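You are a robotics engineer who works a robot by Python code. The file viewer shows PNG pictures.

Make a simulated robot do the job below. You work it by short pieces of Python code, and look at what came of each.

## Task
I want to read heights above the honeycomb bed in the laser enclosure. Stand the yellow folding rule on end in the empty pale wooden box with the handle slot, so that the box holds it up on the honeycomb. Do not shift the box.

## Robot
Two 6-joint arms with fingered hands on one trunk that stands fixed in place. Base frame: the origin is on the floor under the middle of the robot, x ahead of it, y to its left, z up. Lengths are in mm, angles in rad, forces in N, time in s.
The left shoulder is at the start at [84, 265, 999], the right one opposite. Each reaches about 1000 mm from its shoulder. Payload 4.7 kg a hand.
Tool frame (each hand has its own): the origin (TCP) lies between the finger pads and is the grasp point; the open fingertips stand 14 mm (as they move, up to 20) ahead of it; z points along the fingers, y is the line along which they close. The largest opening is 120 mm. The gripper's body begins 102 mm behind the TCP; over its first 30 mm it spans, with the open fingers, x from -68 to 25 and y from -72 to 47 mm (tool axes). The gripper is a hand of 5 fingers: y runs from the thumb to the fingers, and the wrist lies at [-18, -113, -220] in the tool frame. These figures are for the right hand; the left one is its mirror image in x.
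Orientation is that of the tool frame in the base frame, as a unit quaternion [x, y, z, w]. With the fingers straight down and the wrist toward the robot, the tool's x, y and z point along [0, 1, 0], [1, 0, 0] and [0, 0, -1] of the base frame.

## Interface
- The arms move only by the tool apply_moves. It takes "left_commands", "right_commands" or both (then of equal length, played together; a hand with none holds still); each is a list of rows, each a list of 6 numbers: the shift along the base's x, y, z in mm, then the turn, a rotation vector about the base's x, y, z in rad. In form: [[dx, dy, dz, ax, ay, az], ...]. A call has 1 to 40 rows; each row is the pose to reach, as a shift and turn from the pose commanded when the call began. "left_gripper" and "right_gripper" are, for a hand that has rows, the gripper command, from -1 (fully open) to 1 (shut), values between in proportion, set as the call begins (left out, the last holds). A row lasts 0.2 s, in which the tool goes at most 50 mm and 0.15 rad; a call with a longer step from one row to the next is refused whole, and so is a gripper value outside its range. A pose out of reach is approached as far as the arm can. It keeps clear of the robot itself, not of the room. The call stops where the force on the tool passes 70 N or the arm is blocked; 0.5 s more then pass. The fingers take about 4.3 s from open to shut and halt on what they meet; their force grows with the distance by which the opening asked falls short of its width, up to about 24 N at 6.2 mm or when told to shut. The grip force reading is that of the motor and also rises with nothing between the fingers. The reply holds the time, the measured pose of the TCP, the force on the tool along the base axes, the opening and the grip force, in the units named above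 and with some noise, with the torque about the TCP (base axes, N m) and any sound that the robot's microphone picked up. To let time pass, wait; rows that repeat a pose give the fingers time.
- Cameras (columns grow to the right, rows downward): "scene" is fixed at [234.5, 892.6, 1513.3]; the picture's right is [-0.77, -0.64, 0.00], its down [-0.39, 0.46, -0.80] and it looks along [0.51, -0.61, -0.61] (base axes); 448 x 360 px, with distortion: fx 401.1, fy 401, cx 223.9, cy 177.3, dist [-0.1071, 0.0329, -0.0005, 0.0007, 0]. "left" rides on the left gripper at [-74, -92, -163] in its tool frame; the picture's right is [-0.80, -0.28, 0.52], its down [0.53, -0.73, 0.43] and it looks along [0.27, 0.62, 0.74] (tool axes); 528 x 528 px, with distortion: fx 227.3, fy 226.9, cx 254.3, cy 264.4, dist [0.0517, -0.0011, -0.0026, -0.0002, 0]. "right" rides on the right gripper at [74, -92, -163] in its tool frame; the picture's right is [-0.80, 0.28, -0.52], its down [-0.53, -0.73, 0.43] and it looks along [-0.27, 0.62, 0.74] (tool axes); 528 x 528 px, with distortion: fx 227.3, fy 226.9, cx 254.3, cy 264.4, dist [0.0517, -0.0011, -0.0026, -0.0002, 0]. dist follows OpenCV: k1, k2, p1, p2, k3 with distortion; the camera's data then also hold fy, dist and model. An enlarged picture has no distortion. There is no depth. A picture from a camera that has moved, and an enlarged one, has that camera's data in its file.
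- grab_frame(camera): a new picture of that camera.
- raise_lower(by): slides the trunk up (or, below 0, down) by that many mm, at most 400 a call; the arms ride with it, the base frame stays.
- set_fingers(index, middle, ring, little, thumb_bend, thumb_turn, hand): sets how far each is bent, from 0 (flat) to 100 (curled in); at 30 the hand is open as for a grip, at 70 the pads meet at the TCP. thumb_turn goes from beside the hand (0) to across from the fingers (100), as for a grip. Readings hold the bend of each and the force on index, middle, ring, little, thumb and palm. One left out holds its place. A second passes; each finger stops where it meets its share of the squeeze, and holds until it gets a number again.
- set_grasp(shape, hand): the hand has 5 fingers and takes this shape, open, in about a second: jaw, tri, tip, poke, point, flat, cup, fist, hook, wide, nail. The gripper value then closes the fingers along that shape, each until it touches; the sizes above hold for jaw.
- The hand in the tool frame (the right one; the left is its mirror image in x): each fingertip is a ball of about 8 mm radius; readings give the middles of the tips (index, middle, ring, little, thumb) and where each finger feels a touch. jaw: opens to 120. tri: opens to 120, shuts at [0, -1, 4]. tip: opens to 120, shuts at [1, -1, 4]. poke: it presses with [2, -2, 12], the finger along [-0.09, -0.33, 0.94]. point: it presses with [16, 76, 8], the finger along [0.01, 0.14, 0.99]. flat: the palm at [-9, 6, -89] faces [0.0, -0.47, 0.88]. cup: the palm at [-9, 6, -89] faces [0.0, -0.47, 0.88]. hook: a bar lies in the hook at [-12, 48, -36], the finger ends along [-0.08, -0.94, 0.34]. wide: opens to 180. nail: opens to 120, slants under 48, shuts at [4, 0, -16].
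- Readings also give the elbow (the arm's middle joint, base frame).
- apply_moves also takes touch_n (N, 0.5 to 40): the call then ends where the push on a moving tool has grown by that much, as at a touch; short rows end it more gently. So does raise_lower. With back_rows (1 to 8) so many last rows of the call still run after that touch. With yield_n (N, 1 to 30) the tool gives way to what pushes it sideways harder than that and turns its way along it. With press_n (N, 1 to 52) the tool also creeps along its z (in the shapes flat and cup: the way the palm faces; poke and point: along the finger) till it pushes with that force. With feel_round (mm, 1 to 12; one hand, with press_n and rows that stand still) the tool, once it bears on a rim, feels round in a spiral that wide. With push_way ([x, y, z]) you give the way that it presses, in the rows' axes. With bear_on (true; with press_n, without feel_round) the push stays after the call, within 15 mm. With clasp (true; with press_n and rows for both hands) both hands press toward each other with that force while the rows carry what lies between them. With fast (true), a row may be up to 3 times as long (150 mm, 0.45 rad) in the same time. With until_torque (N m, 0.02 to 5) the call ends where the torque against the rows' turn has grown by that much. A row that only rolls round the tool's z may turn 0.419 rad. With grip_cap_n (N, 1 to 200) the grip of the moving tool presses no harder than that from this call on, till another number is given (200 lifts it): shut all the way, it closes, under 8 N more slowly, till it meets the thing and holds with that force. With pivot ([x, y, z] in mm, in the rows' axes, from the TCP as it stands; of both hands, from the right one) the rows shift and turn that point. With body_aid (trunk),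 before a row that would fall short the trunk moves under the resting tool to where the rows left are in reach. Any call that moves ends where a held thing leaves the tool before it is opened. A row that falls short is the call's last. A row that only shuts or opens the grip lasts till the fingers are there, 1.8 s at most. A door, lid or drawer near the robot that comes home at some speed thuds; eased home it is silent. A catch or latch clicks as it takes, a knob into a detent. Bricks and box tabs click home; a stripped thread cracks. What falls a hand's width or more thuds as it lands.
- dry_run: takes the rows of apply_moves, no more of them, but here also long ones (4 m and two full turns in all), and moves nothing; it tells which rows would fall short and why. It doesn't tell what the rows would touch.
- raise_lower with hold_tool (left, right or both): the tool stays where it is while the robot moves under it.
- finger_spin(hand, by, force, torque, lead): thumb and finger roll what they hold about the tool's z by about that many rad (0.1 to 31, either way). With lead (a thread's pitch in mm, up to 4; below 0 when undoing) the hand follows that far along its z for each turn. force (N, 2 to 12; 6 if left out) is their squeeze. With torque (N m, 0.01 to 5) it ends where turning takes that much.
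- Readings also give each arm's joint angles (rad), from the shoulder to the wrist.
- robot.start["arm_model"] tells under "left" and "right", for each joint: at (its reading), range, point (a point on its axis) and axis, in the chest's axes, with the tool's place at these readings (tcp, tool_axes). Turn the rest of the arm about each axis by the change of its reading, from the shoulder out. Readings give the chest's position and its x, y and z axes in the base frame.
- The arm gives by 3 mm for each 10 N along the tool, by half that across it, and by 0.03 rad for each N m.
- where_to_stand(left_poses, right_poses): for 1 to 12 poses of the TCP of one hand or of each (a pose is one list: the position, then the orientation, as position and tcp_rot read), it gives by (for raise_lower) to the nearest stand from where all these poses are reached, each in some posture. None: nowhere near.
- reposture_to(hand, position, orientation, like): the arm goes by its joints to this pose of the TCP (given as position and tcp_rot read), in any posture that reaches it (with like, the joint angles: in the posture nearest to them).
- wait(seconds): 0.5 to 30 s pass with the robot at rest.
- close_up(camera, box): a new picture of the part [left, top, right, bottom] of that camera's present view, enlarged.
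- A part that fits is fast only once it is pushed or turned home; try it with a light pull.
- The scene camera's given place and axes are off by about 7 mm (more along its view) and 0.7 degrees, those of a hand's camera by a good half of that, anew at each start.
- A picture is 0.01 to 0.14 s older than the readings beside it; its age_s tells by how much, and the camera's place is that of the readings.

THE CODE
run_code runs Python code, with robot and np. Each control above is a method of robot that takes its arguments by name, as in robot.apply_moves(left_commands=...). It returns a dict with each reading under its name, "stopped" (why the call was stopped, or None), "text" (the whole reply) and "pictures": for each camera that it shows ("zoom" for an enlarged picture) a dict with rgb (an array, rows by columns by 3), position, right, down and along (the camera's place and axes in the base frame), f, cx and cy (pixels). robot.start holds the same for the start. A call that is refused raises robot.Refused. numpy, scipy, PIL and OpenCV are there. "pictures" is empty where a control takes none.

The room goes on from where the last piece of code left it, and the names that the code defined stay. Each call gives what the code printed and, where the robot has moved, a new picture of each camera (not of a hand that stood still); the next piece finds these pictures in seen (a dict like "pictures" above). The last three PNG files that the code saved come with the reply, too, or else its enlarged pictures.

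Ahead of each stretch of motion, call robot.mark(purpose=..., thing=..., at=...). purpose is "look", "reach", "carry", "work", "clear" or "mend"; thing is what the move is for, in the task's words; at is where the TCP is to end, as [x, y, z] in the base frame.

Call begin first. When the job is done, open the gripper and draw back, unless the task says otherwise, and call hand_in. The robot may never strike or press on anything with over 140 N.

Request:
begin()

```text
The code runs in /workdir/runs/start0.
t: 0.0
left_position: [427.0, 533.4, 1166.9]
left_tcp_rot: [0.707, 0.708, -0.001, 0.0]
left_force: [-0.6, 0.1, 0.1]
left_wrist_torque: [-0.03, -0.03, 0.02]
left_finger_gap: 119.5
left_gripper_force: 0.0
left_shape: jaw
left_bend: [30.0, 30.0, 30.0, 30.0, 30.0, 97.0]
left_finger forces: [0.1, 0.0, 0.0, 0.1, 0.0, 0.0]
left_fingertips: [[-6.9, 67.9, 4.3], [12.0, 67.9, 4.6], [32.6, 68.9, 0.8], [51.5, 67.3, -22.1], [-0.4, -69.0, 3.0]]
left_joint angles: [0.691, 2.075, 0.0, 1.77, 2.009, -1.506, 0.368]
left_elbow: [56.4, 638.4, 1203.9]
right_position: [704.1, 81.3, 1233.6]
right_tcp_rot: [0.707, 0.708, -0.001, 0.0]
right_force: [0.1, 0.1, -0.8]
right_wrist_torque: [0.0, 0.02, -0.01]
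right_finger_gap: 119.5
right_gripper_force: 0.1
right_shape: jaw
right_bend: [30.0, 30.0, 30.0, 30.0, 30.0, 97.0]
right_finger forces: [0.1, 0.1, 0.0, 0.0, 0.0, 0.0]
right_fingertips: [[7.0, 67.6, 3.4], [-12.5, 68.4, 5.5], [-32.6, 68.8, 0.4], [-51.1, 66.5, -22.3], [0.2, -69.1, 2.7]]
right_joint angles: [2.051, 0.045, 0.0, 0.705, 0.204, -2.023, 0.531]
right_elbow: [441.6, -92.4, 1202.6]
trunk travel left (down, up): [-471.0, 469.0]
chest position: [4.4, 2.4, 994.1]
chest axes: [[1.0, -0.0002, -0.0035], [0.0002, 1.0, -0.0028], [0.0035, 0.0028, 1.0]]
at 0 s; pictures: scene, right, left
```

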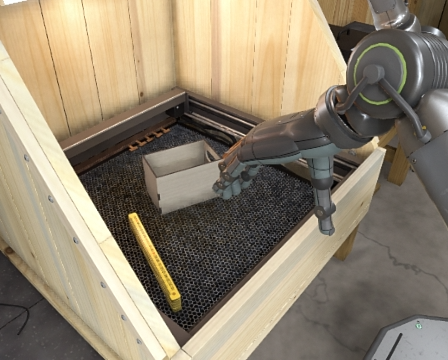

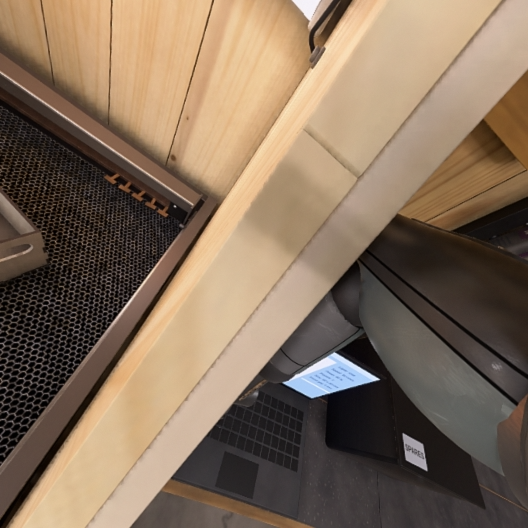

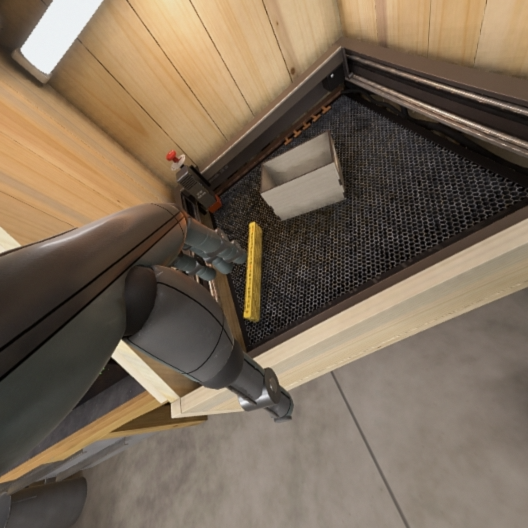

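```python
from PIL import Image
import cv2, json
S=robot.start
print(S.keys())
for k,p in S['pictures'].items():
    print(k,{a:(b if a!='rgb' else b.shape) for a,b in p.items()})
print(S['arm_model'])
def save(p,n,s=1):
    im=Image.fromarray(p['rgb'])
    if s!=1: im=im.resize((im.width*s,im.height*s),Image.LANCZOS)
    im.save(n)
save(S['pictures']['scene'],'sc.png',3)
save(S['pictures']['left'],'l.png',2)
save(S['pictures']['right'],'r.png',2)
```

```text
dict_keys(['stopped', 'text', 't', 'left_position', 'left_tcp_rot', 'left_force', 'left_wrist_torque', 'left_finger_gap', 'left_gripper_force', 'left_shape', 'left_bend', 'left_finger forces', 'left_fingertips', 'left_joint angles', 'left_elbow', 'right_position', 'right_tcp_rot', 'right_force', 'right_wrist_torque', 'right_finger_gap', 'right_gripper_force', 'right_shape', 'right_bend', 'right_finger forces', 'right_fingertips', 'right_joint angles', 'right_elbow', 'trunk travel left (down, up)', 'chest position', 'chest axes', 'pictures', 'arm_model'])
scene {'position': array([ 234.5,  892.6, 1513.3]), 'right': array([-0.7668, -0.6419,  0.    ]), 'down': array([-0.3888,  0.4645, -0.7957]), 'along': array([ 0.5107, -0.6101, -0.6057]), 'f': 401.1, 'cx': 223.9, 'cy': 177.3, 'fy': 401.0, 'dist': array([-0.1071,  0.0329, -0.0005,  0.0007,  0.    ]), 'model': 'radial', 'age_s': 0.089, 'rgb': (360, 448, 3)}
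right {'position': array([ 614.4,  156. , 1396.3]), 'right': array([ 0.281 , -0.8025,  0.5263]), 'down': array([-0.7329, -0.5334, -0.4221]), 'along': array([ 0.6195, -0.2671, -0.7382]), 'f': 227.3, 'cx': 254.3, 'cy': 264.4, 'fy': 226.9, 'dist': array([ 0.0517, -0.0011, -0.0026, -0.0002,  0.    ]), 'model': 'radial', 'age_s': 0.032, 'rgb': (528, 528, 3)}
left {'position': array([ 336.9,  460. , 1330.9]), 'right': array([-0.2802, -0.8038, -0.5248]), 'down': array([-0.733 ,  0.5321, -0.4236]), 'along': array([ 0.6198,  0.266 , -0.7383]), 'f': 227.3, 'cx': 254.3, 'cy': 264.4, 'fy': 226.9, 'dist': array([ 0.0517, -0.0011, -0.0026, -0.0002,  0.    ]), 'model': 'radial', 'age_s': 0.016, 'rgb': (528, 528, 3)}
{'left': {'at': [0.69185, 2.07589, 0.0, 1.77029, 2.00835, -1.50709, 0.36896], 'range': [[-1.15192, 2.96706], [-0.40143, 2.56563], [0.0, 0.0], [0.03491, 2.51327], [-2.86234, 2.86234], [-2.00713, 2.00713], [-3.00197, 3.00197]], 'point': [[66.5, 188.5, 1.1], [80.8, 262.5, 6.3], [63.9, 376.2, 62.8], [49.5, 635.4, 214.4], [131.5, 624.5, 285.8], [304.2, 544.2, 399.3], [337.5, 544.4, 355.6]], 'axis': [[0.001, -0.9545, -0.2982], [0.7679, -0.1903, 0.6116], [0.0, 0.0, 0.0], [0.6269, 0.4192, -0.6567], [-0.7787, 0.3624, -0.5121], [-0.2867, -0.9316, -0.2232], [-0.6065, -0.0038, 0.7951]], 'slides': [False, False, False, False, False, False, False], 'tcp': [418.9, 527.4, 179.6], 'tool_axes': [[0.0001, 1.0, 0.0049], [1.0, -0.0001, 0.0058], [0.0058, 0.0049, -1.0]]}, 'right': {'at': [2.05041, 0.0459, 0.0, 0.70459, 0.20473, -2.02284, 0.53006], 'range': [[-1.15192, 2.96706], [-0.40143, 2.56563], [0.0, 0.0], [0.03491, 2.51327], [-2.86234, 2.86234], [-2.00713, 2.00713], [-3.00197, 3.00197]], 'point': [[66.5, -194.1, 0.0], [86.3, -260.1, 31.1], [196.1, -212.5, 76.7], [437.3, -93.2, 210.7], [503.5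, -44.8, 282.8], [581.6, 55.2, 464.7], [615.0, 55.4, 420.9]], 'axis': [[-0.001, -0.9562, 0.2928], [0.4644, -0.2598, -0.8467], [0.0, 0.0, 0.0], [0.2216, -0.8915, 0.3951], [0.3524, 0.451, 0.82], [0.4018, -0.8643, 0.3027], [0.6065, 0.0034, -0.7951]], 'slides': [False, False, False, False, False, False, False], 'tcp': [696.3, 74.0, 245.1], 'tool_axes': [[0.0002, 1.0, 0.0045], [1.0, -0.0003, 0.0058], [0.0058, 0.0045, -1.0]]}}
at 0 s; pictures: sc.png, l.png, r.png
```

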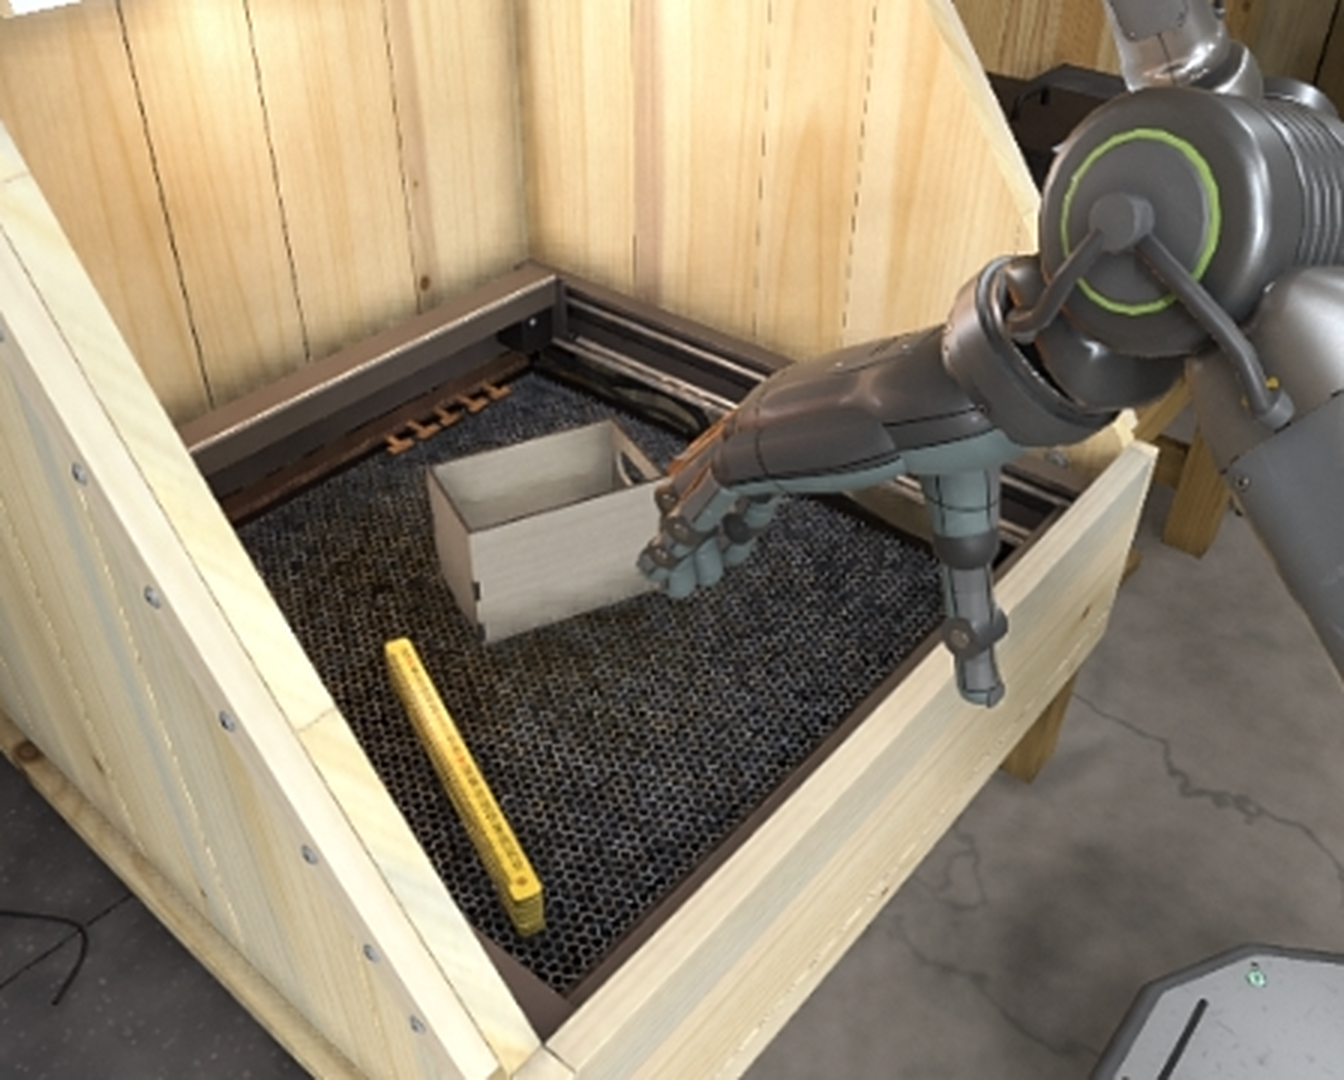

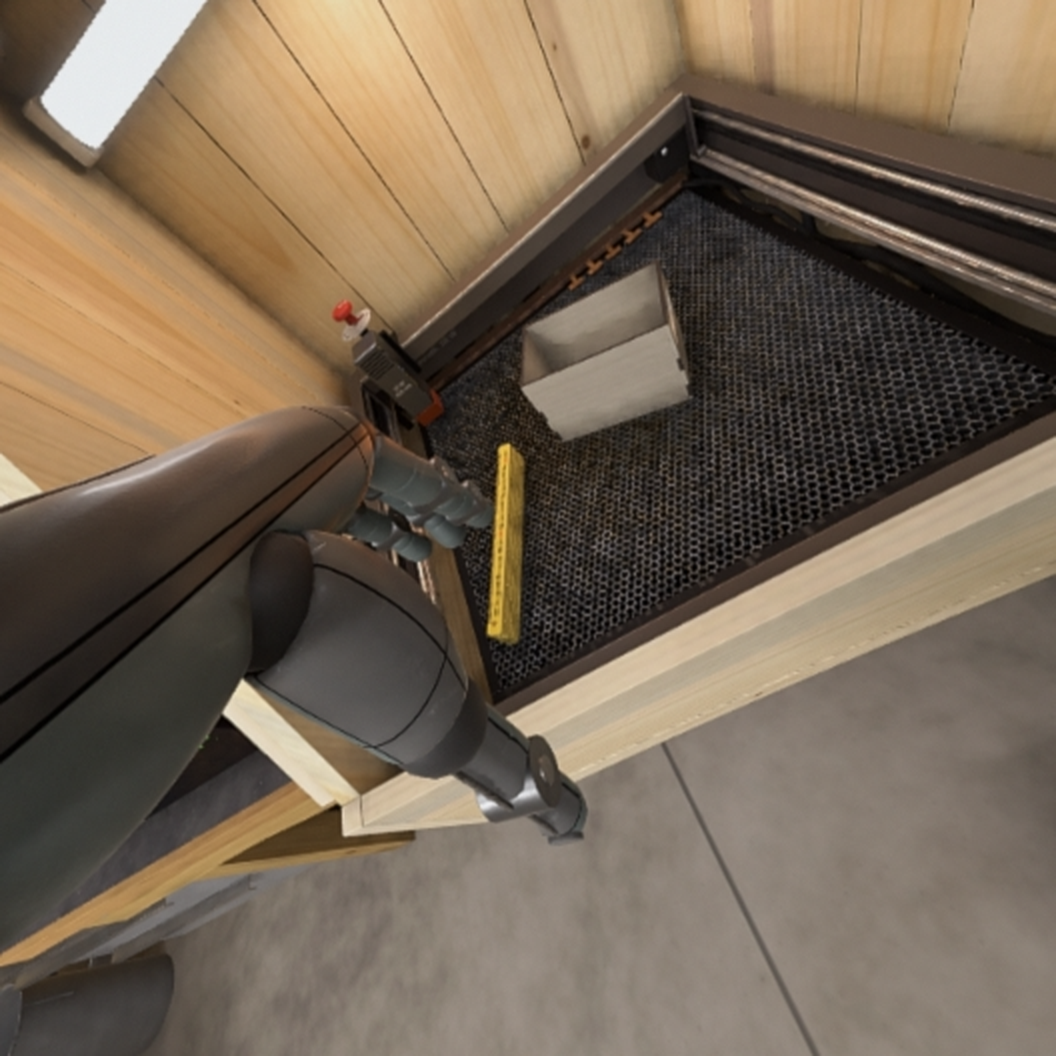

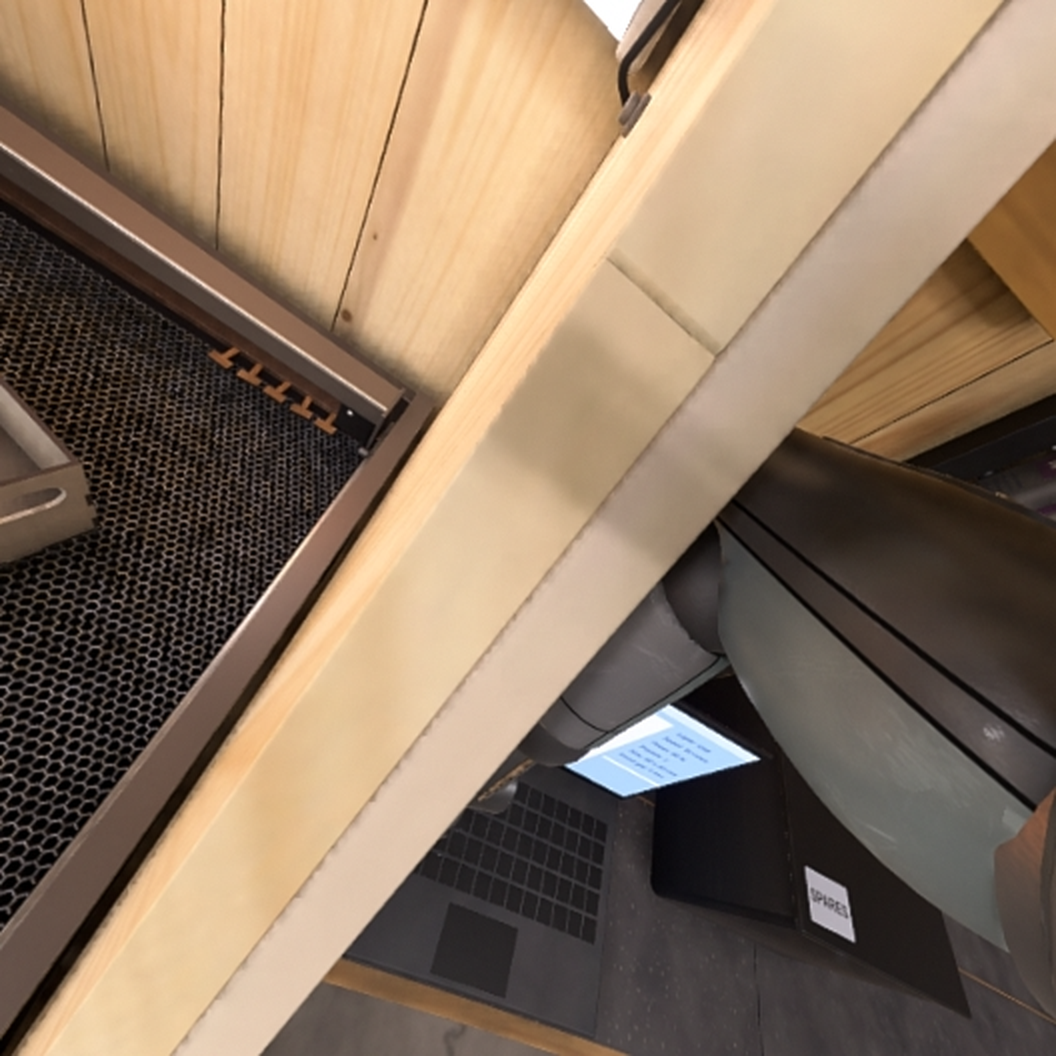

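```python
Z={}
def zoom(name,cam,box):
    r=robot.close_up(camera=cam,box=box)
    p=r['pictures']['zoom']; Z[name]=p
    print(name,{a:(b if a!='rgb' else b.shape) for a,b in p.items()})
    save(p,name+'.png')
    return p
zoom('s_rule','scene',[100,200,220,320])
zoom('l_rule','left',[195,212,315,332])
```

```text
s_rule {'position': array([ 234.5,  892.6, 1513.3]), 'right': array([-0.7668, -0.6419,  0.    ]), 'down': array([-0.3888,  0.4645, -0.7957]), 'along': array([ 0.5107, -0.6101, -0.6057]), 'f': 1163.5, 'cx': 413.8, 'cy': -66.0, 'age_s': 0.089, 'rgb': (358, 448, 3)}
l_rule {'position': array([ 336.9,  460. , 1330.9]), 'right': array([-0.2802, -0.8038, -0.5248]), 'down': array([-0.733 ,  0.5321, -0.4236]), 'along': array([ 0.6198,  0.266 , -0.7383]), 'f': 1001.6, 'cx': 260.9, 'cy': 230.1, 'age_s': 0.016, 'rgb': (528, 528, 3)}
at 0 s; pictures: s_rule.png, l_rule.png
```

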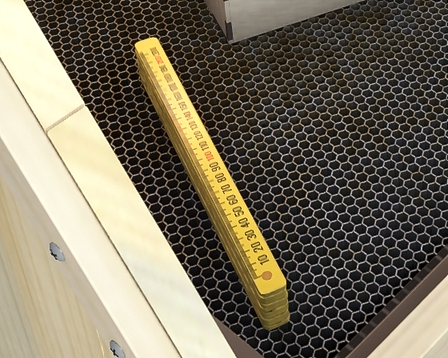

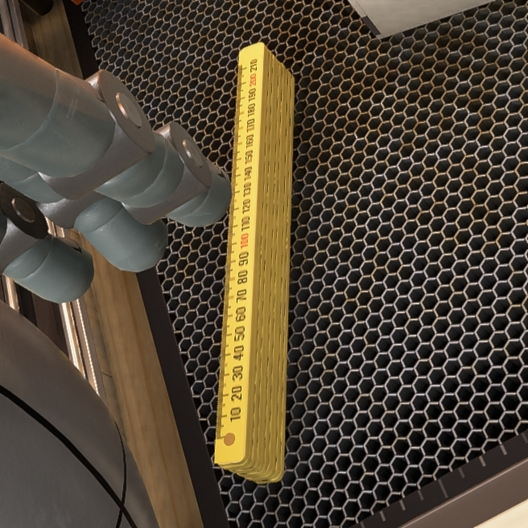

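```python
zoom('s_box','scene',[130,125,235,230])
zoom('l_box','left',[250,122,355,227])
zoom('r_box','right',[0,180,110,290])
```

```text
s_box {'position': array([ 234.5,  892.6, 1513.3]), 'right': array([-0.7668, -0.6419,  0.    ]), 'down': array([-0.3888,  0.4645, -0.7957]), 'along': array([ 0.5107, -0.6101, -0.6057]), 'f': 1357.0, 'cx': 365.3, 'cy': 178.4, 'age_s': 0.089, 'rgb': (358, 448, 3)}
l_box {'position': array([ 336.9,  460. , 1330.9]), 'right': array([-0.2802, -0.8038, -0.5248]), 'down': array([-0.733 ,  0.5321, -0.4236]), 'along': array([ 0.6198,  0.266 , -0.7383]), 'f': 1156.4, 'cx': 21.6, 'cy': 712.3, 'age_s': 0.016, 'rgb': (528, 528, 3)}
r_box {'position': array([ 614.4,  156. , 1396.3]), 'right': array([ 0.281 , -0.8025,  0.5263]), 'down': array([-0.7329, -0.5334, -0.4221]), 'along': array([ 0.6195, -0.2671, -0.7382]), 'f': 1118.1, 'cx': 1200.7, 'cy': 403.1, 'age_s': 0.032, 'rgb': (528, 528, 3)}
at 0 s; pictures: s_box.png, l_box.png, r_box.png
```

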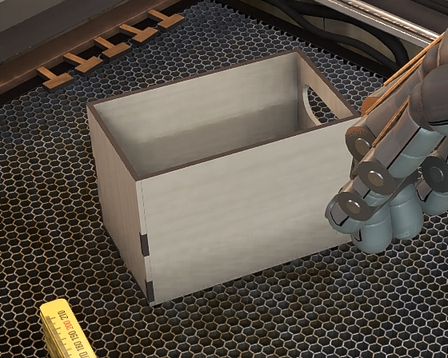

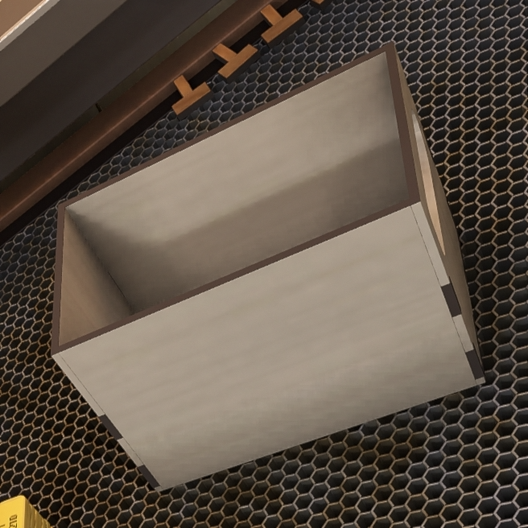

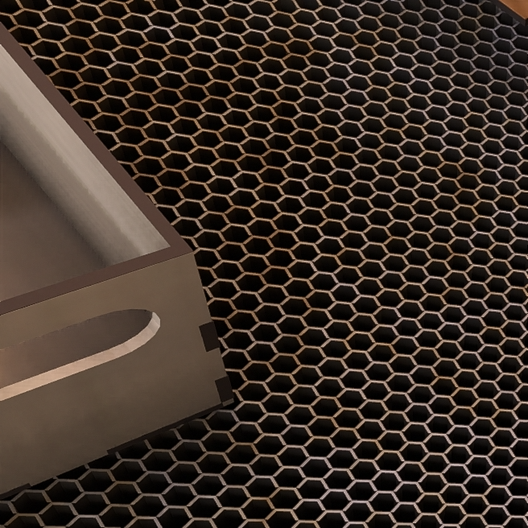

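```python
def ray(p,u,v):
    if 'dist' in p:
        K=np.array([[p['f'],0,p['cx']],[0,p.get('fy',p['f']),p['cy']],[0,0,1]])
        x,y=cv2.undistortPointsIter(np.array([[[u,v]]],float),K,np.array(p['dist']),None,None,(3,100,1e-9))[0,0]
    else:
        x=(u-p['cx'])/p['f']; y=(v-p['cy'])/p['f']
    d=np.array(p['along'])+x*np.array(p['right'])+y*np.array(p['down'])
    return np.array(p['position'],float),d/np.linalg.norm(d)
def tri(*obs):
    A=np.zeros((3,3));b=np.zeros(3);R=[ray(*o) for o in obs]
    for o,d in R:
        M=np.eye(3)-np.outer(d,d);A+=M;b+=M@o
    X=np.linalg.solve(A,b)
    return X,[round(float(np.linalg.norm(np.cross(X-o,d))),1) for o,d in R]
def onz(p,u,v,z):
    o,d=ray(p,u,v); return o+d*(z-o[2])/d[2]
def proj(p,X):
    X=np.atleast_2d(X)-np.array(p['position'])
    c=np.stack([X@p['right'],X@p['down'],X@p['along']],1)
    if 'dist' in p:
        K=np.array([[p['f'],0,p['cx']],[0,p.get('fy',p['f']),p['cy']],[0,0,1]])
        return cv2.projectPoints(c,np.zeros(3),np.zeros(3),K,np.array(p['dist']))[0][:,0]
    return np.stack([p['cx']+p['f']*c[:,0]/c[:,2],p['cy']+p['f']*c[:,1]/c[:,2]],1)
np.set_printoptions(precision=1,suppress=True)
sb,lb,rb,sr,lr=[Z[k] for k in ['s_box','l_box','r_box','s_rule','l_rule']]
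print('box top far-left',tri((sb,87,103),(lb,59,203)))
print('box top near-left',tri((sb,137,181),(lb,53,353)))
print('box top far-right',tri((sb,300,47),(lb,393,41)),tri((sb,300,47),(lb,393,41),(rb,192,251)))
print('box top near-right',tri((sb,361,117),(lb,419,201)))
print('box bottom near-left',tri((sb,151,306),(lb,158,491)))
print('rule top far-left',tri((sr,135,44),(lr,240,48)))
print('rule top far-right',tri((sr,157,37),(lr,266,42)))
print('rule top near-left',tri((sr,261,296),(lr,215,464)))
print('rule top near-right',tri((sr,287,286),(lr,244,462)))
print('rivet',tri((sr,267,275),(lr,229.5,439)))
print('rule bottom near-right',tri((sr,290,321),(lr,283,481)))
P=S['pictures'];sc,l0,r0=P['scene'],P['left'],P['right']
print('frame far right corner top',tri((sc,530/3,260/3),(l0,690/2,75/2),(r0,432/2,398/2)))
print('knot',tri((sc,424/3,283/3),(l0,585/2,142/2),(r0,346/2,316/2)))
print('bed near-left',tri((sc,567/3,998/3),(l0,495/2,702/2)))
```

```text
box top far-left (array([ 822. ,  463. , 1035.1]), [0.2, 0.2])
box top near-left (array([ 738. ,  497.6, 1034.6]), [0.2, 0.2])
box top far-right (array([ 767.4,  324.4, 1032.5]), [0.5, 0.5]) (array([ 764.2,  324.7, 1033.1]), [2.0, 1.8, 3.6])
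box top near-right (array([ 684.5,  359.3, 1030.6]), [0.3, 0.3])
box bottom near-left (array([738.8, 498.1, 935. ]), [1.2, 1.2])
rule top far-left (array([759.3, 563.4, 969.4]), [0.4, 0.4])
rule top far-right (array([753.2, 548.9, 968.2]), [1.2, 1.2])
rule top near-left (array([544.3, 650.2, 969.8]), [2.2, 2.2])
rule top near-right (array([538.1, 636.4, 969.6]), [2.3, 2.3])
rivet (array([550.8, 639.2, 971.1]), [2.3, 2.3])
rule bottom near-right (array([538.1, 636.4, 936.5]), [2.8, 2.8])
frame far right corner top (array([1017.5,  162.6, 1030.4]), [3.1, 6.8, 3.9])
knot (array([1031.1,  282.6, 1046.3]), [1.4, 2.6, 3.5])
bed near-left (array([488.3, 669.1, 957.1]), [3.2, 3.2])
at 0 s; pictures: none, as the robot has not moved
```

```python
zoom('l_fl','left',[90,320,270,440])
zoom('s_fl','scene',[130,290,230,360])
zoom('l_top','left',[0,0,160,160])
```

```text
l_fl {'position': array([ 336.9,  460. , 1330.9]), 'right': array([-0.3, -0.8, -0.5]), 'down': array([-0.7,  0.5, -0.4]), 'along': array([ 0.6,  0.3, -0.7]), 'f': 683.7, 'cx': 480.8, 'cy': -76.6, 'age_s': 0.016, 'rgb': (528, 528, 3)}
s_fl {'position': array([ 234.5,  892.6, 1513.3]), 'right': array([-0.8, -0.6,  0. ]), 'down': array([-0.4,  0.5, -0.8]), 'along': array([ 0.5, -0.6, -0.6]), 'f': 1747.7, 'cx': 421.0, 'cy': -478.5, 'age_s': 0.089, 'rgb': (358, 448, 3)}
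l_top {'position': array([ 336.9,  460. , 1330.9]), 'right': array([-0.3, -0.8, -0.5]), 'down': array([-0.7,  0.5, -0.4]), 'along': array([ 0.6,  0.3, -0.7]), 'f': 797.9, 'cx': 836.4, 'cy': 866.9, 'age_s': 0.016, 'rgb': (528, 528, 3)}
at 0 s; pictures: l_fl.png, s_fl.png, l_top.png
```

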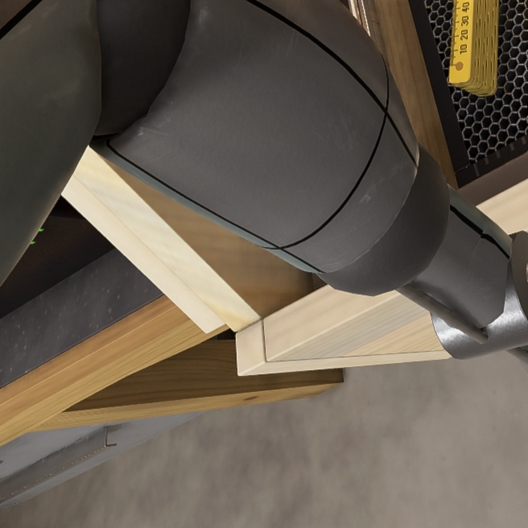

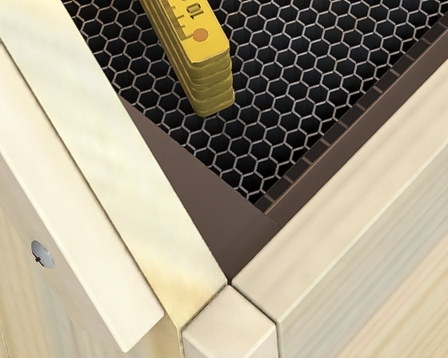

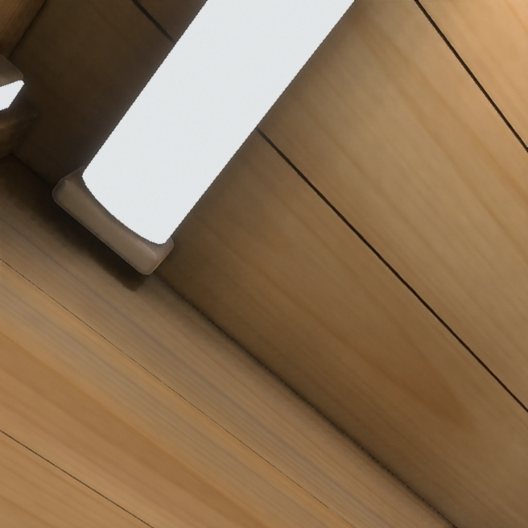

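```python
lf,sf=Z['l_fl'],Z['s_fl']
print('inner corner',tri((sf,229,284),(lf,262,318)))
print('front corner',tri((sf,277,324),(lf,266,362)))
print('outer left',tri((sf,183,331),(lf,236,334)))
zt=tri((sf,229,284),(lf,262,318))[0][2]
print('front wall inner edge',onz(sf,448,58,zt),onz(sc,1135/3,443/3,zt),onz(sc,1158/3,450/3,zt),onz(l0,1055/2,413/2,zt))
# left wall sloping edge: intersect with y plane
def ony(p,u,v,y):
    o,d=ray(p,u,v); return o+d*(y-o[1])/d[1]
def onx(p,u,v,x):
    o,d=ray(p,u,v); return o+d*(x-o[0])/d[0]
yl=tri((sf,229,284),(lf,262,318))[0][1]
print('left slope',ony(sc,335/3,710/3,yl),ony(sc,0,125/3,yl),ony(sf,62,0,yl))
print('back-left corner',onz(l0,352/2,372/2,1030))
print('bed left edge',onz(l0,495/2,702/2,935),onz(l0,425/2,425/2,935),onz(lr,196,527,935),onz(lr,157,275,935))
print('bed front edge',onz(l0,1055/2,378/2,935),onz(l0,685/2,188/2,935))
print('lamp',onx(l0,100/2,150/2,1010),onx(l0,207/2,0,1010),onx(sc,75/3,5/3,1010))
print('laser head',onx(l0,343/2,310/2,960),onx(l0,440/2,410/2,960))
print('right slope',ony(sc,1130/3,410/3,150),ony(sc,935/3,0,150),ony(sc,1022/3,213/3,150))
print('right slope joint',tri((sc,1022/3,213/3),(r0,609/2,258/2)))

from scipy.spatial.transform import Rotation as Rot
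from scipy.optimize import least_squares
AM=S['arm_model']
def fk(q,hand='left',chest=None,axes=None):
    m=AM[hand]; R=np.eye(3); t=np.zeros(3); pts=[]
    for i in range(7):
        p=np.array(m['point'][i]); a=np.array(m['axis'][i])
        pts.append(R@p+t)
        if np.linalg.norm(a)<.5: continue
        Ri=Rot.from_rotvec(a/np.linalg.norm(a)*(q[i]-m['at'][i])).as_matrix()
        t=R@(p-Ri@p)+t; R=R@Ri
    tcp=R@np.array(m['tcp'])+t
    T=R@np.array(m['tool_axes']).T
    c=np.array(S['chest position'] if chest is None else chest); A=np.array(S['chest axes'] if axes is None else axes).T
    return A@tcp+c,A@T,np.array(pts)@A.T+c
np.set_printoptions(precision=3,suppress=True)
print(fk(S['left_joint angles']))
```

```text
inner corner (array([ 433.1,  733.6, 1063.3]), [2.0, 2.0])
front corner (array([ 414.8,  733.3, 1063.4]), [2.6, 2.6])
outer left (array([ 432.4,  750.9, 1064. ]), [2.5, 2.5])
front wall inner edge [ 435.4  639.8 1063.3] [ 432.3  154.3 1063.3] [ 416.3  152.2 1063.3] [ 440.7  293.5 1063.3]
left slope [ 531.1  733.6 1192.2] [ 670.5  733.6 1384.1] [ 488.9  733.6 1140.4]
back-left corner [1034.7  719.1 1030. ]
bed left edge [493.5 680.5 935. ] [944.1 671.7 935. ] [537.6 687.  935. ] [683.9 670.2 935. ]
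bed front edge [512.1 195.2 935. ] [994.6 196.1 935. ]
lamp [1010.   709.3 1345.7] [1010.  540. 1347.] [1010.   543.2 1341.1]
laser head [ 960.   636.6 1125.5] [960.  641.4 929.2]
right slope [ 442.7  150.  1084. ] [ 631.1  150.  1324.5] [ 546.6  150.  1199. ]
right slope joint (array([ 547.7,  187.5, 1317.9]), [99.6, 99.6])
(array([ 424.438,  530.1  , 1170.389]), array([[ 0.002,  1.   ,  0.002],
       [ 1.   , -0.002,  0.001],
       [ 0.001,  0.002, -1.   ]]), array([[  70.942,  190.89 ,  994.439],
       [  85.26 ,  264.905,  999.371],
       [  68.669,  378.81 , 1055.55 ],
       [  55.074,  638.545, 1206.31 ],
       [ 137.382,  627.882, 1277.392],
       [ 310.553,  547.946, 1390.433],
       [ 343.696,  547.921, 1346.613]]))
at 0 s; pictures: none, as the robot has not moved
```

```python
print('top corner',onx(Z['l_top'],10,157,1035),ony(Z['l_top'],10,157,730))
IDX=[0,1,3,4,5,6]
rng_=np.array(AM['left']['range'])[IDX]
C0=np.array(S['chest position'])
def full(x):
    q=np.zeros(7);q[IDX]=x;return q
def ik(p,R,q0,dz=0):
    c=C0+[0,0,dz]
    def f(x):
        t,T,_=fk(full(x),chest=c)
        return np.r_[(t-p)/300,Rot.from_matrix(T@R.T).as_rotvec()]
    r=least_squares(f,np.clip(np.array(q0)[IDX],rng_[:,0]+1e-3,rng_[:,1]-1e-3),bounds=(rng_[:,0],rng_[:,1]),max_nfev=40)
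    return full(r.x),np.linalg.norm(r.fun)
def allik(p,R,dz=0,n=12):
    rs=np.random.RandomState(0);out=[]
    for k in range(n):
        q0=np.array(S['left_joint angles']) if k==0 else full(rs.uniform(rng_[:,0],rng_[:,1]))
        q,e=ik(p,R,q0,dz)
        if e<2e-3 and not any(np.abs(q-o).max()<.05 for o in out): out.append(q)
    return out
near=np.array([541.2,643.3,952.]);far=np.array([756.2,556.2,952.])
u=(far-near)/np.linalg.norm(far-near); w=np.cross([0,0,1],u); up=np.array([0,0,1.])
Rg=np.stack([-u,w,-up],1)
pg=far-u*55+[0,0,3]
import time
t0=time.time()
for dz in [0,150,300]:
  for ph in [-20,0,20]:
    R=Rot.from_rotvec(w*np.radians(ph)).as_matrix()@Rg
    for q in allik(pg,R,dz,6):
        pts=fk(q,chest=C0+[0,0,dz])[2]
        print(dz,ph,q,pts[3].round(),pts[5].round())
print(time.time()-t0)
```

```text
top corner [1035.     739.342 1412.289] [1011.652  730.    1409.567]
150 -20 [ 0.632  0.896  0.     1.708  0.389 -1.815  1.354] [319. 573. 965.] [ 577.  506. 1156.]
300 -20 [ 0.445  0.741  0.     1.626  0.225 -1.559  1.354] [ 276.  539. 1031.] [ 577.  506. 1156.]
300 0 [ 0.623  0.639  0.     1.435  0.015 -1.801  1.064] [ 345.  492. 1046.] [ 646.  478. 1175.]
300 20 [ 0.787  0.536  0.     1.147 -0.269 -1.894  0.806] [ 404.  439. 1072.] [ 717.  450. 1168.]
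1.1194722652435303
at 0 s; pictures: none, as the robot has not moved
```

```python
def RV(a,deg): return Rot.from_rotvec(np.array(a,float)*np.radians(deg)).as_matrix()
pf=np.array([752,411,939+232-55.])
for dz in [300,380,460]:
  for ph in [0,15,30]:
    R=RV(w,ph)@Rg
    for q in allik(pg,R,dz,6):
        pts=fk(q,chest=C0+[0,0,dz])[2]
        print('G',dz,ph,q,pts[3].round(),pts[5].round())
    for psi in [-60,-40,-20,0,20]:
        Rf=RV(up,psi)@RV(w,-90)@R
        for q in allik(pf,Rf,dz,6):
            pts=fk(q,chest=C0+[0,0,dz])[2]
            print('    F',psi,q,pts[3].round(),pts[5].round())
```

```text
9. 1098.]
    F 20 [ 0.359  0.24   0.     1.919 -0.738 -1.019  2.315] [259. 356. 918.] [ 528.  306. 1098.]
    F 20 [ 0.359  0.241  0.     1.919  2.404  1.019 -0.826] [259. 356. 918.] [ 528.  306. 1098.]
G 300 15 [ 0.747  0.56   0.     1.229 -0.196 -1.884  0.864] [ 390.  453. 1064.] [ 699.  457. 1172.]
    F -60 [ 0.53   0.849  0.     1.278  1.87  -0.974  0.385] [ 294.  566. 1078.] [ 610.  611. 1156.]
    F -60 [ 0.529  0.848  0.     1.278 -1.272  0.974 -2.756] [ 294.  566. 1078.] [ 610.  611. 1156.]
    F -40 [ 0.371  0.852  0.     1.634  1.308 -0.651  1.019] [ 241.  576. 1049.] [ 550.  550. 1156.]
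    F -40 [ 0.371  0.851  0.     1.634 -1.834  0.651 -2.123] [ 241.  576. 1049.] [ 550.  550. 1156.]
    F -20 [ 0.321  0.75   0.     1.882  0.478 -0.775  1.753] [ 230.  548. 1012.] [ 515.  472. 1156.]
    F -20 [ 0.321  0.75   0.     1.881 -2.663  0.775 -1.389] [ 230.  548. 1012.] [ 515.  472. 1156.]
    F 0 [ 0.36   0.536  0.     2.006 -0.058 -1.106  1.983] [255. 473. 965.] [ 508.  387. 1156.]
    F 20 [ 0.444  0.289  0.     1.986 -0.535 -1.326  2.028] [293. 371. 940.] [ 531.  305. 1156.]
    F 20 [ 0.443  0.289  0.     1.985  2.607  1.326 -1.114] [293. 371. 940.] [ 531.  305. 1156.]
G 300 30 [ 0.871  0.49   0.     0.956 -0.41  -1.889  0.713] [ 430.  413. 1091.] [ 750.  436. 1155.]
    F -60 [ 0.577  0.879  0.     1.366  1.591 -1.076  0.498] [ 305.  572. 1098.] [ 612.  593. 1211.]
    F -60 [ 0.577  0.879  0.     1.366 -1.551  1.075 -2.644] [ 305.  572. 1098.] [ 612.  593. 1211.]
    F -40 [ 0.449  0.88   0.     1.686  1.098 -0.915  1.101] [ 265.  580. 1072.] [ 558.  534. 1211.]
    F -40 [ 0.449  0.88   0.     1.686 -2.043  0.914 -2.041] [ 265.  580. 1072.] [ 558.  534. 1211.]
    F -20 [ 0.423  0.777  0.     1.907  0.528 -1.102  1.61 ] [ 265.  551. 1037.] [ 528.  461. 1211.]
    F -20 [ 0.423  0.777  0.     1.907 -2.614  1.101 -1.532] [ 265.  551. 1037.] [ 528.  461. 1211.]
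    F 0 [ 0.474  0.57   0.     2.011  0.057 -1.42   1.792] [298. 478. 995.] [ 524.  381. 1211.]
    F 20 [ 0.559  0.336  0.     1.979 -0.414 -1.626  1.829] [336. 382. 973.] [ 548.  305. 1211.]
    F 20 [ 0.559  0.337  0.     1.979  2.728  1.626 -1.313] [336. 382. 973.] [ 548.  305. 1211.]
G 380 0 [ 0.559  0.572  0.     1.332 -0.043 -1.637  1.098] [ 328.  473. 1095.] [ 646.  478. 1175.]
    F -60 [ 0.488  0.711  0.     1.018  2.201 -0.996  0.045] [ 294.  526. 1112.] [ 609.  613. 1098.]
    F -40 [ 0.294  0.687  0.     1.419  1.923 -0.474  0.363] [ 223.  529. 1070.] [ 549.  552. 1098.]
    F -40 [ 0.294  0.686  0.     1.419 -1.219  0.473 -2.779] [ 223.  529. 1070.] [ 549.  552. 1098.]
    F -20 [ 0.208  0.579  0.     1.674  0.479 -0.287  1.686] [ 192.  495. 1032.] [ 512.  474. 1098.]
    F -20 [ 0.208  0.579  0.     1.674 -2.662  0.286 -1.456] [ 192.  495. 1032.] [ 512.  474. 1098.]
    F 0 [ 0.21   0.391  0.     1.798 -0.416 -0.577  2.325] [196. 424. 996.] [ 505.  389. 1098.]
    F 0 [ 0.21   0.391  0.     1.797  2.725  0.577 -0.816] [196. 424. 996.] [ 505.  389. 1098.]
    F 20 [ 0.277  0.187  0.     1.778 -0.898 -0.85   2.499] [224. 338. 980.] [ 528.  306. 1098.]
    F 20 [ 0.277  0.187  0.     1.778  2.244  0.85  -0.642] [224. 338. 980.] [ 528.  306. 1098.]
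G 380 15 [ 0.693  0.505  0.     1.112 -0.226 -1.724  0.934] [ 377.  437. 1117.] [ 699.  457. 1172.]
    F -60 [ 0.491  0.766  0.     1.156  1.908 -0.979  0.19 ] [ 290.  544. 1127.] [ 610.  611. 1156.]
    F -60 [ 0.491  0.766  0.     1.156 -1.233  0.979 -2.952] [ 290.  544. 1127.] [ 610.  611. 1156.]
    F -40 [ 0.317  0.751  0.     1.527  1.41  -0.594  0.77 ] [ 229.  549. 1091.] [ 550.  550. 1156.]
    F -40 [ 0.317  0.75   0.     1.527 -1.732  0.594 -2.372] [ 229.  549. 1091.] [ 550.  550. 1156.]
    F -20 [ 0.248  0.643  0.     1.775  0.461 -0.62   1.63 ] [ 207.  516. 1053.] [ 515.  472. 1156.]
    F -20 [ 0.248  0.643  0.     1.774 -2.68   0.619 -1.512] [ 207.  516. 1053.] [ 515.  472. 1156.]
    F 0 [ 0.265  0.445  0.     1.896 -0.153 -0.902  1.988] [ 219.  443. 1012.] [ 508.  387. 1156.]
    F 20 [ 0.338  0.224  0.     1.875 -0.629 -1.131  2.13 ] [250. 351. 993.] [ 531.  305. 1156.]
    F 20 [ 0.338  0.224  0.     1.875  2.513  1.13  -1.012] [250. 351. 993.] [ 531.  305. 1156.]
G 380 30 [ 0.844  0.444  0.     0.788 -0.416 -1.724  0.825] [ 425.  398. 1154.] [ 750.  436. 1155.]
    F -60 [ 0.514  0.8    0.     1.283  1.601 -1.028  0.338] [ 294.  553. 1141.] [ 612.  593. 1211.]
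    F -60 [ 0.514  0.799  0.     1.283 -1.541  1.028 -2.803] [ 294.  553. 1141.] [ 612.  593. 1211.]
    F -40 [ 0.374  0.783  0.     1.61   1.093 -0.822  0.955] [ 247.  556. 1110.] [ 558.  534. 1211.]
    F -40 [ 0.374  0.783  0.     1.609 -2.048  0.822 -2.187] [ 247.  556. 1109.] [ 558.  534. 1211.]
    F -20 [ 0.329  0.675  0.     1.83   0.461 -0.955  1.527] [ 237.  523. 1072.] [ 528.  461. 1211.]
    F -20 [ 0.329  0.675  0.     1.829 -2.681  0.954 -1.615] [ 237.  523. 1072.] [ 528.  461. 1211.]
    F 0 [ 0.361  0.479  0.     1.931 -0.034 -1.23   1.777] [ 258.  451. 1034.] [ 524.  381. 1211.]
    F 20 [ 0.439  0.267  0.     1.899 -0.482 -1.435  1.893] [ 291.  362. 1016.] [ 548.  305. 1211.]
    F 20 [ 0.438  0.267  0.     1.898  2.66   1.435 -1.248] [ 291.  362. 1016.] [ 548.  305. 1211.]
G 460 0 [ 0.527  0.507  0.     1.173 -0.103 -1.449  1.14 ] [ 320.  451. 1154.] [ 646.  478. 1175.]
    F -60 [ 0.531  0.634  0.     0.739  2.252 -1.113 -0.198] [ 315.  497. 1182.] [ 609.  613. 1098.]
    F -40 [ 0.294  0.6    0.     1.22   2.173 -0.547 -0.02 ] [ 227.  499. 1129.] [ 549.  552. 1098.]
    F -20 [ 0.187  0.494  0.     1.49   1.077 -0.129  0.99 ] [ 185.  465. 1092.] [ 512.  474. 1098.]
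    F -20 [ 0.187  0.493  0.     1.489 -2.062  0.128 -2.154] [ 185.  465. 1091.] [ 512.  474. 1098.]
    F 0 [ 0.172  0.326  0.     1.614 -0.696 -0.384  2.566] [ 180.  399. 1062.] [ 505.  389. 1098.]
    F 0 [ 0.172  0.326  0.     1.614  2.445  0.384 -0.575] [ 180.  399. 1062.] [ 505.  389. 1098.]
    F 20 [ 0.231  0.149  0.     1.594 -1.125 -0.719  2.767] [ 204.  324. 1051.] [ 528.  306. 1098.]
    F 20 [ 0.231  0.149  0.     1.594  2.017  0.719 -0.375] [ 204.  324. 1051.] [ 528.  306. 1098.]
G 460 15 [ 0.676  0.452  0.     0.922 -0.265 -1.532  1.013] [ 374.  418. 1183.] [ 699.  457. 1172.]
    F -60 [ 0.492  0.686  0.     0.963  1.964 -1.011 -0.042] [ 297.  518. 1186.] [ 610.  611. 1156.]
    F -40 [ 0.293  0.656  0.     1.371  1.59  -0.56   0.445] [ 224.  519. 1142.] [ 550.  550. 1156.]
    F -40 [ 0.293  0.656  0.     1.37  -1.552  0.56  -2.697] [ 224.  519. 1142.] [ 550.  550. 1156.]
    F -20 [ 0.204  0.548  0.     1.624  0.518 -0.449  1.453] [ 191.  484. 1105.] [ 515.  472. 1156.]
    F -20 [ 0.204  0.548  0.     1.624 -2.623  0.448 -1.689] [ 191.  484. 1105.] [ 515.  472. 1156.]
    F 0 [ 0.202  0.368  0.     1.744 -0.26  -0.689  2.032] [ 193.  415. 1071.] [ 508.  387. 1156.]
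    F 20 [ 0.266  0.175  0.     1.723 -0.751 -0.946  2.279] [ 220.  334. 1057.] [ 531.  305. 1156.]
    F 20 [ 0.266  0.176  0.     1.722  2.391  0.946 -0.863] [ 219.  334. 1057.] [ 531.  305. 1156.]
G 460 30 [ 0.905  0.4    0.     0.426 -0.444 -1.463  0.979] [ 443.  375. 1249.] [ 750.  436. 1155.]
    F -60 [ 0.483  0.718  0.     1.144  1.634 -0.995  0.14 ] [ 291.  529. 1192.] [ 612.  593. 1211.]
    F -60 [ 0.483  0.718  0.     1.144 -1.507  0.994 -3.002] [ 291.  529. 1192.] [ 612.  593. 1211.]
    F -40 [ 0.326  0.688  0.     1.488  1.14  -0.729  0.757] [ 235.  528. 1155.] [ 558.  534. 1211.]
    F -40 [ 0.326  0.688  0.     1.487 -2.002  0.729 -2.385] [ 235.  528. 1155.] [ 558.  534. 1211.]
    F -20 [ 0.263  0.578  0.     1.709  0.426 -0.789  1.426] [ 215.  493. 1119.] [ 528.  461. 1211.]
    F -20 [ 0.263  0.578  0.     1.709 -2.715  0.788 -1.715] [ 215.  493. 1119.] [ 528.  460. 1211.]
    F 0 [ 0.277  0.398  0.     1.809 -0.116 -1.024  1.78 ] [ 225.  424. 1086.] [ 524.  381. 1211.]
    F 20 [ 0.347  0.21   0.     1.776 -0.557 -1.239  1.984] [ 254.  344. 1073.] [ 548.  305. 1211.]
    F 20 [ 0.347  0.21   0.     1.775  2.585  1.239 -1.158] [ 254.  344. 1073.] [ 548.  305. 1211.]
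at 0 s; pictures: none, as the robot has not moved
```

```python
t,T,pts=fk(S['left_joint angles'])
im=np.array(Image.fromarray(sc['rgb']).resize((448*3,360*3),Image.LANCZOS))
im=np.pad(im,((0,0),(0,400),(0,0)))
pp=[pts[3],pts[4],pts[5],pts[6],t]
uv=proj(sc,np.array(pp))*3
print(uv, [(p-sc['position'])@sc['along'] for p in pp])
for a,b in zip(uv[:-1],uv[1:]): cv2.line(im,tuple(a.astype(int)),tuple(b.astype(int)),(255,0,0),2)
for a in uv: cv2.circle(im,tuple(a.astype(int)),6,(0,255,0),-1)
for ft in S['left_fingertips']:
    X=np.array(S['left_position'])+Rot.from_quat(S['left_tcp_rot']).apply(ft)
    cv2.circle(im,tuple((proj(sc,X)[0]*3+1).astype(int)),4,(255,0,255),-1)
cv2.circle(im,tuple((proj(sc,l0['position'])[0]*3+1).astype(int)),6,(0,0,255),-1)
Image.fromarray(im).save('ov.png')
def ikh(p,R,q0,dz,hand):
    c=C0+[0,0,dz]
    def f(x):
        t,T,_=fk(full(x),hand,chest=c)
        return np.r_[(t-p)/300,Rot.from_matrix(T@R.T).as_rotvec()]
    r=least_squares(f,np.clip(np.array(q0)[IDX],rng_[:,0]+1e-3,rng_[:,1]-1e-3),bounds=(rng_[:,0],rng_[:,1]),max_nfev=40)
    return full(r.x),np.linalg.norm(r.fun)
for hand in ['right','left']:
    q=np.array(S[hand+'_joint angles']); p,R,_=fk(q,hand)
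    for dz in range(0,461,46):
        q,e=ikh(p,R,q,dz,hand); pts=fk(q,hand,chest=C0+[0,0,dz])[2]
        print(hand,dz,q,round(e,4),pts[3].round(),pts[4].round())
zoom('r_top','right',[280,0,528,248])
```

```text
[[2008.869 1401.1  ]
 [1738.578  978.255]
 [1259.042  200.64 ]
 [1114.967  306.529]
 [ 870.288  601.725]] [np.float64(249.31050812490565), np.float64(254.79616590930183), np.float64(323.5343497082033), np.float64(367.01779901568966), np.float64(525.8635222479361)]
right 0 [ 2.063  0.046  0.     0.675  0.206 -2.007  0.528] 0.0083 [ 440.  -89. 1208.] [ 507.  -40. 1278.]
right 46 [ 1.979  0.012  0.     0.747  0.177 -2.007  0.534] 0.0636 [ 454.  -86. 1218.] [ 522.  -35. 1287.]
right 92 [ 1.879 -0.025  0.     0.844  0.136 -2.007  0.536] 0.1072 [ 468.  -83. 1221.] [ 535.  -31. 1289.]
right 138 [ 1.761 -0.067  0.     0.968  0.078 -2.007  0.53 ] 0.136 [ 478.  -81. 1215.] [ 544.  -28. 1283.]
right 184 [ 1.627 -0.119  0.     1.114 -0.003 -2.007  0.509] 0.146 [ 481.  -78. 1201.] [ 545.  -25. 1272.]
right 230 [ 1.488 -0.18   0.     1.262 -0.109 -2.007  0.469] 0.1342 [ 473.  -73. 1186.] [ 536.  -20. 1259.]
right 276 [ 1.359 -0.244  0.     1.384 -0.219 -2.007  0.418] 0.0999 [ 457.  -64. 1179.] [ 520.  -14. 1252.]
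right 322 [ 1.253 -0.296  0.     1.465 -0.301 -2.007  0.371] 0.0475 [ 438.  -57. 1184.] [ 503.   -9. 1258.]
right 368 [ 1.162 -0.335  0.     1.509 -0.355 -1.989  0.336] 0.0 [ 420.  -53. 1198.] [ 489.   -7. 1269.]
right 414 [ 1.062 -0.378  0.     1.523 -0.414 -1.906  0.304] 0.0 [ 397.  -48. 1213.] [ 472.   -3. 1278.]
right 460 [ 0.975 -0.401  0.     1.514 -0.438 -1.82   0.288] 0.0139 [ 378.  -47. 1233.] [ 459.   -4. 1291.]
left 0 [ 0.691  2.075  0.     1.77   2.009 -1.506  0.368] 0.0 [  55.  639. 1206.] [ 137.  628. 1277.]
left 46 [ 0.767  1.923  0.     1.851  1.879 -1.621  0.469] 0.062 [  95.  661. 1209.] [ 173.  640. 1282.]
left 92 [ 0.665  1.922  0.     1.918  1.85  -1.548  0.504] 0.1265 [  97.  661. 1253.] [ 183.  637. 1315.]
left 138 [ 0.551  1.922  0.     1.989  1.805 -1.459  0.547] 0.1774 [  99.  662. 1296.] [ 192.  633. 1346.]
left 184 [ 0.424  1.922  0.     2.062  1.738 -1.355  0.6  ] 0.2132 [ 101.  663. 1338.] [ 199.  631. 1373.]
left 230 [ 0.284  1.921  0.     2.133  1.646 -1.236  0.664] 0.2323 [ 102.  665. 1380.] [ 204.  629. 1398.]
left 276 [ 0.13   1.921  0.     2.196  1.522 -1.105  0.743] 0.2337 [ 103.  666. 1421.] [ 206.  629. 1422.]
left 322 [-0.04   1.921  0.     2.247  1.362 -0.964  0.839] 0.2161 [ 103.  668. 1462.] [ 205.  631. 1444.]
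left 368 [-0.219  1.921  0.     2.277  1.165 -0.816  0.957] 0.1788 [ 102.  670. 1502.] [ 200.  636. 1466.]
left 414 [-0.399  1.92   0.     2.285  0.933 -0.671  1.103] 0.121 [ 100.  671. 1543.] [ 192.  641. 1491.]
left 460 [-0.563  1.92   0.     2.273  0.674 -0.545  1.283] 0.0434 [  98.  673. 1584.] [ 182.  648. 1519.]
r_top {'position': array([ 614.4,  156. , 1396.3]), 'right': array([ 0.281, -0.802,  0.526]), 'down': array([-0.733, -0.533, -0.422]), 'along': array([ 0.62 , -0.267, -0.738]), 'f': 514.9, 'cx': -54.8, 'cy': 561.2, 'age_s': 0.032, 'rgb': (528, 528, 3)}
at 0 s; pictures: ov.png, r_top.png
```

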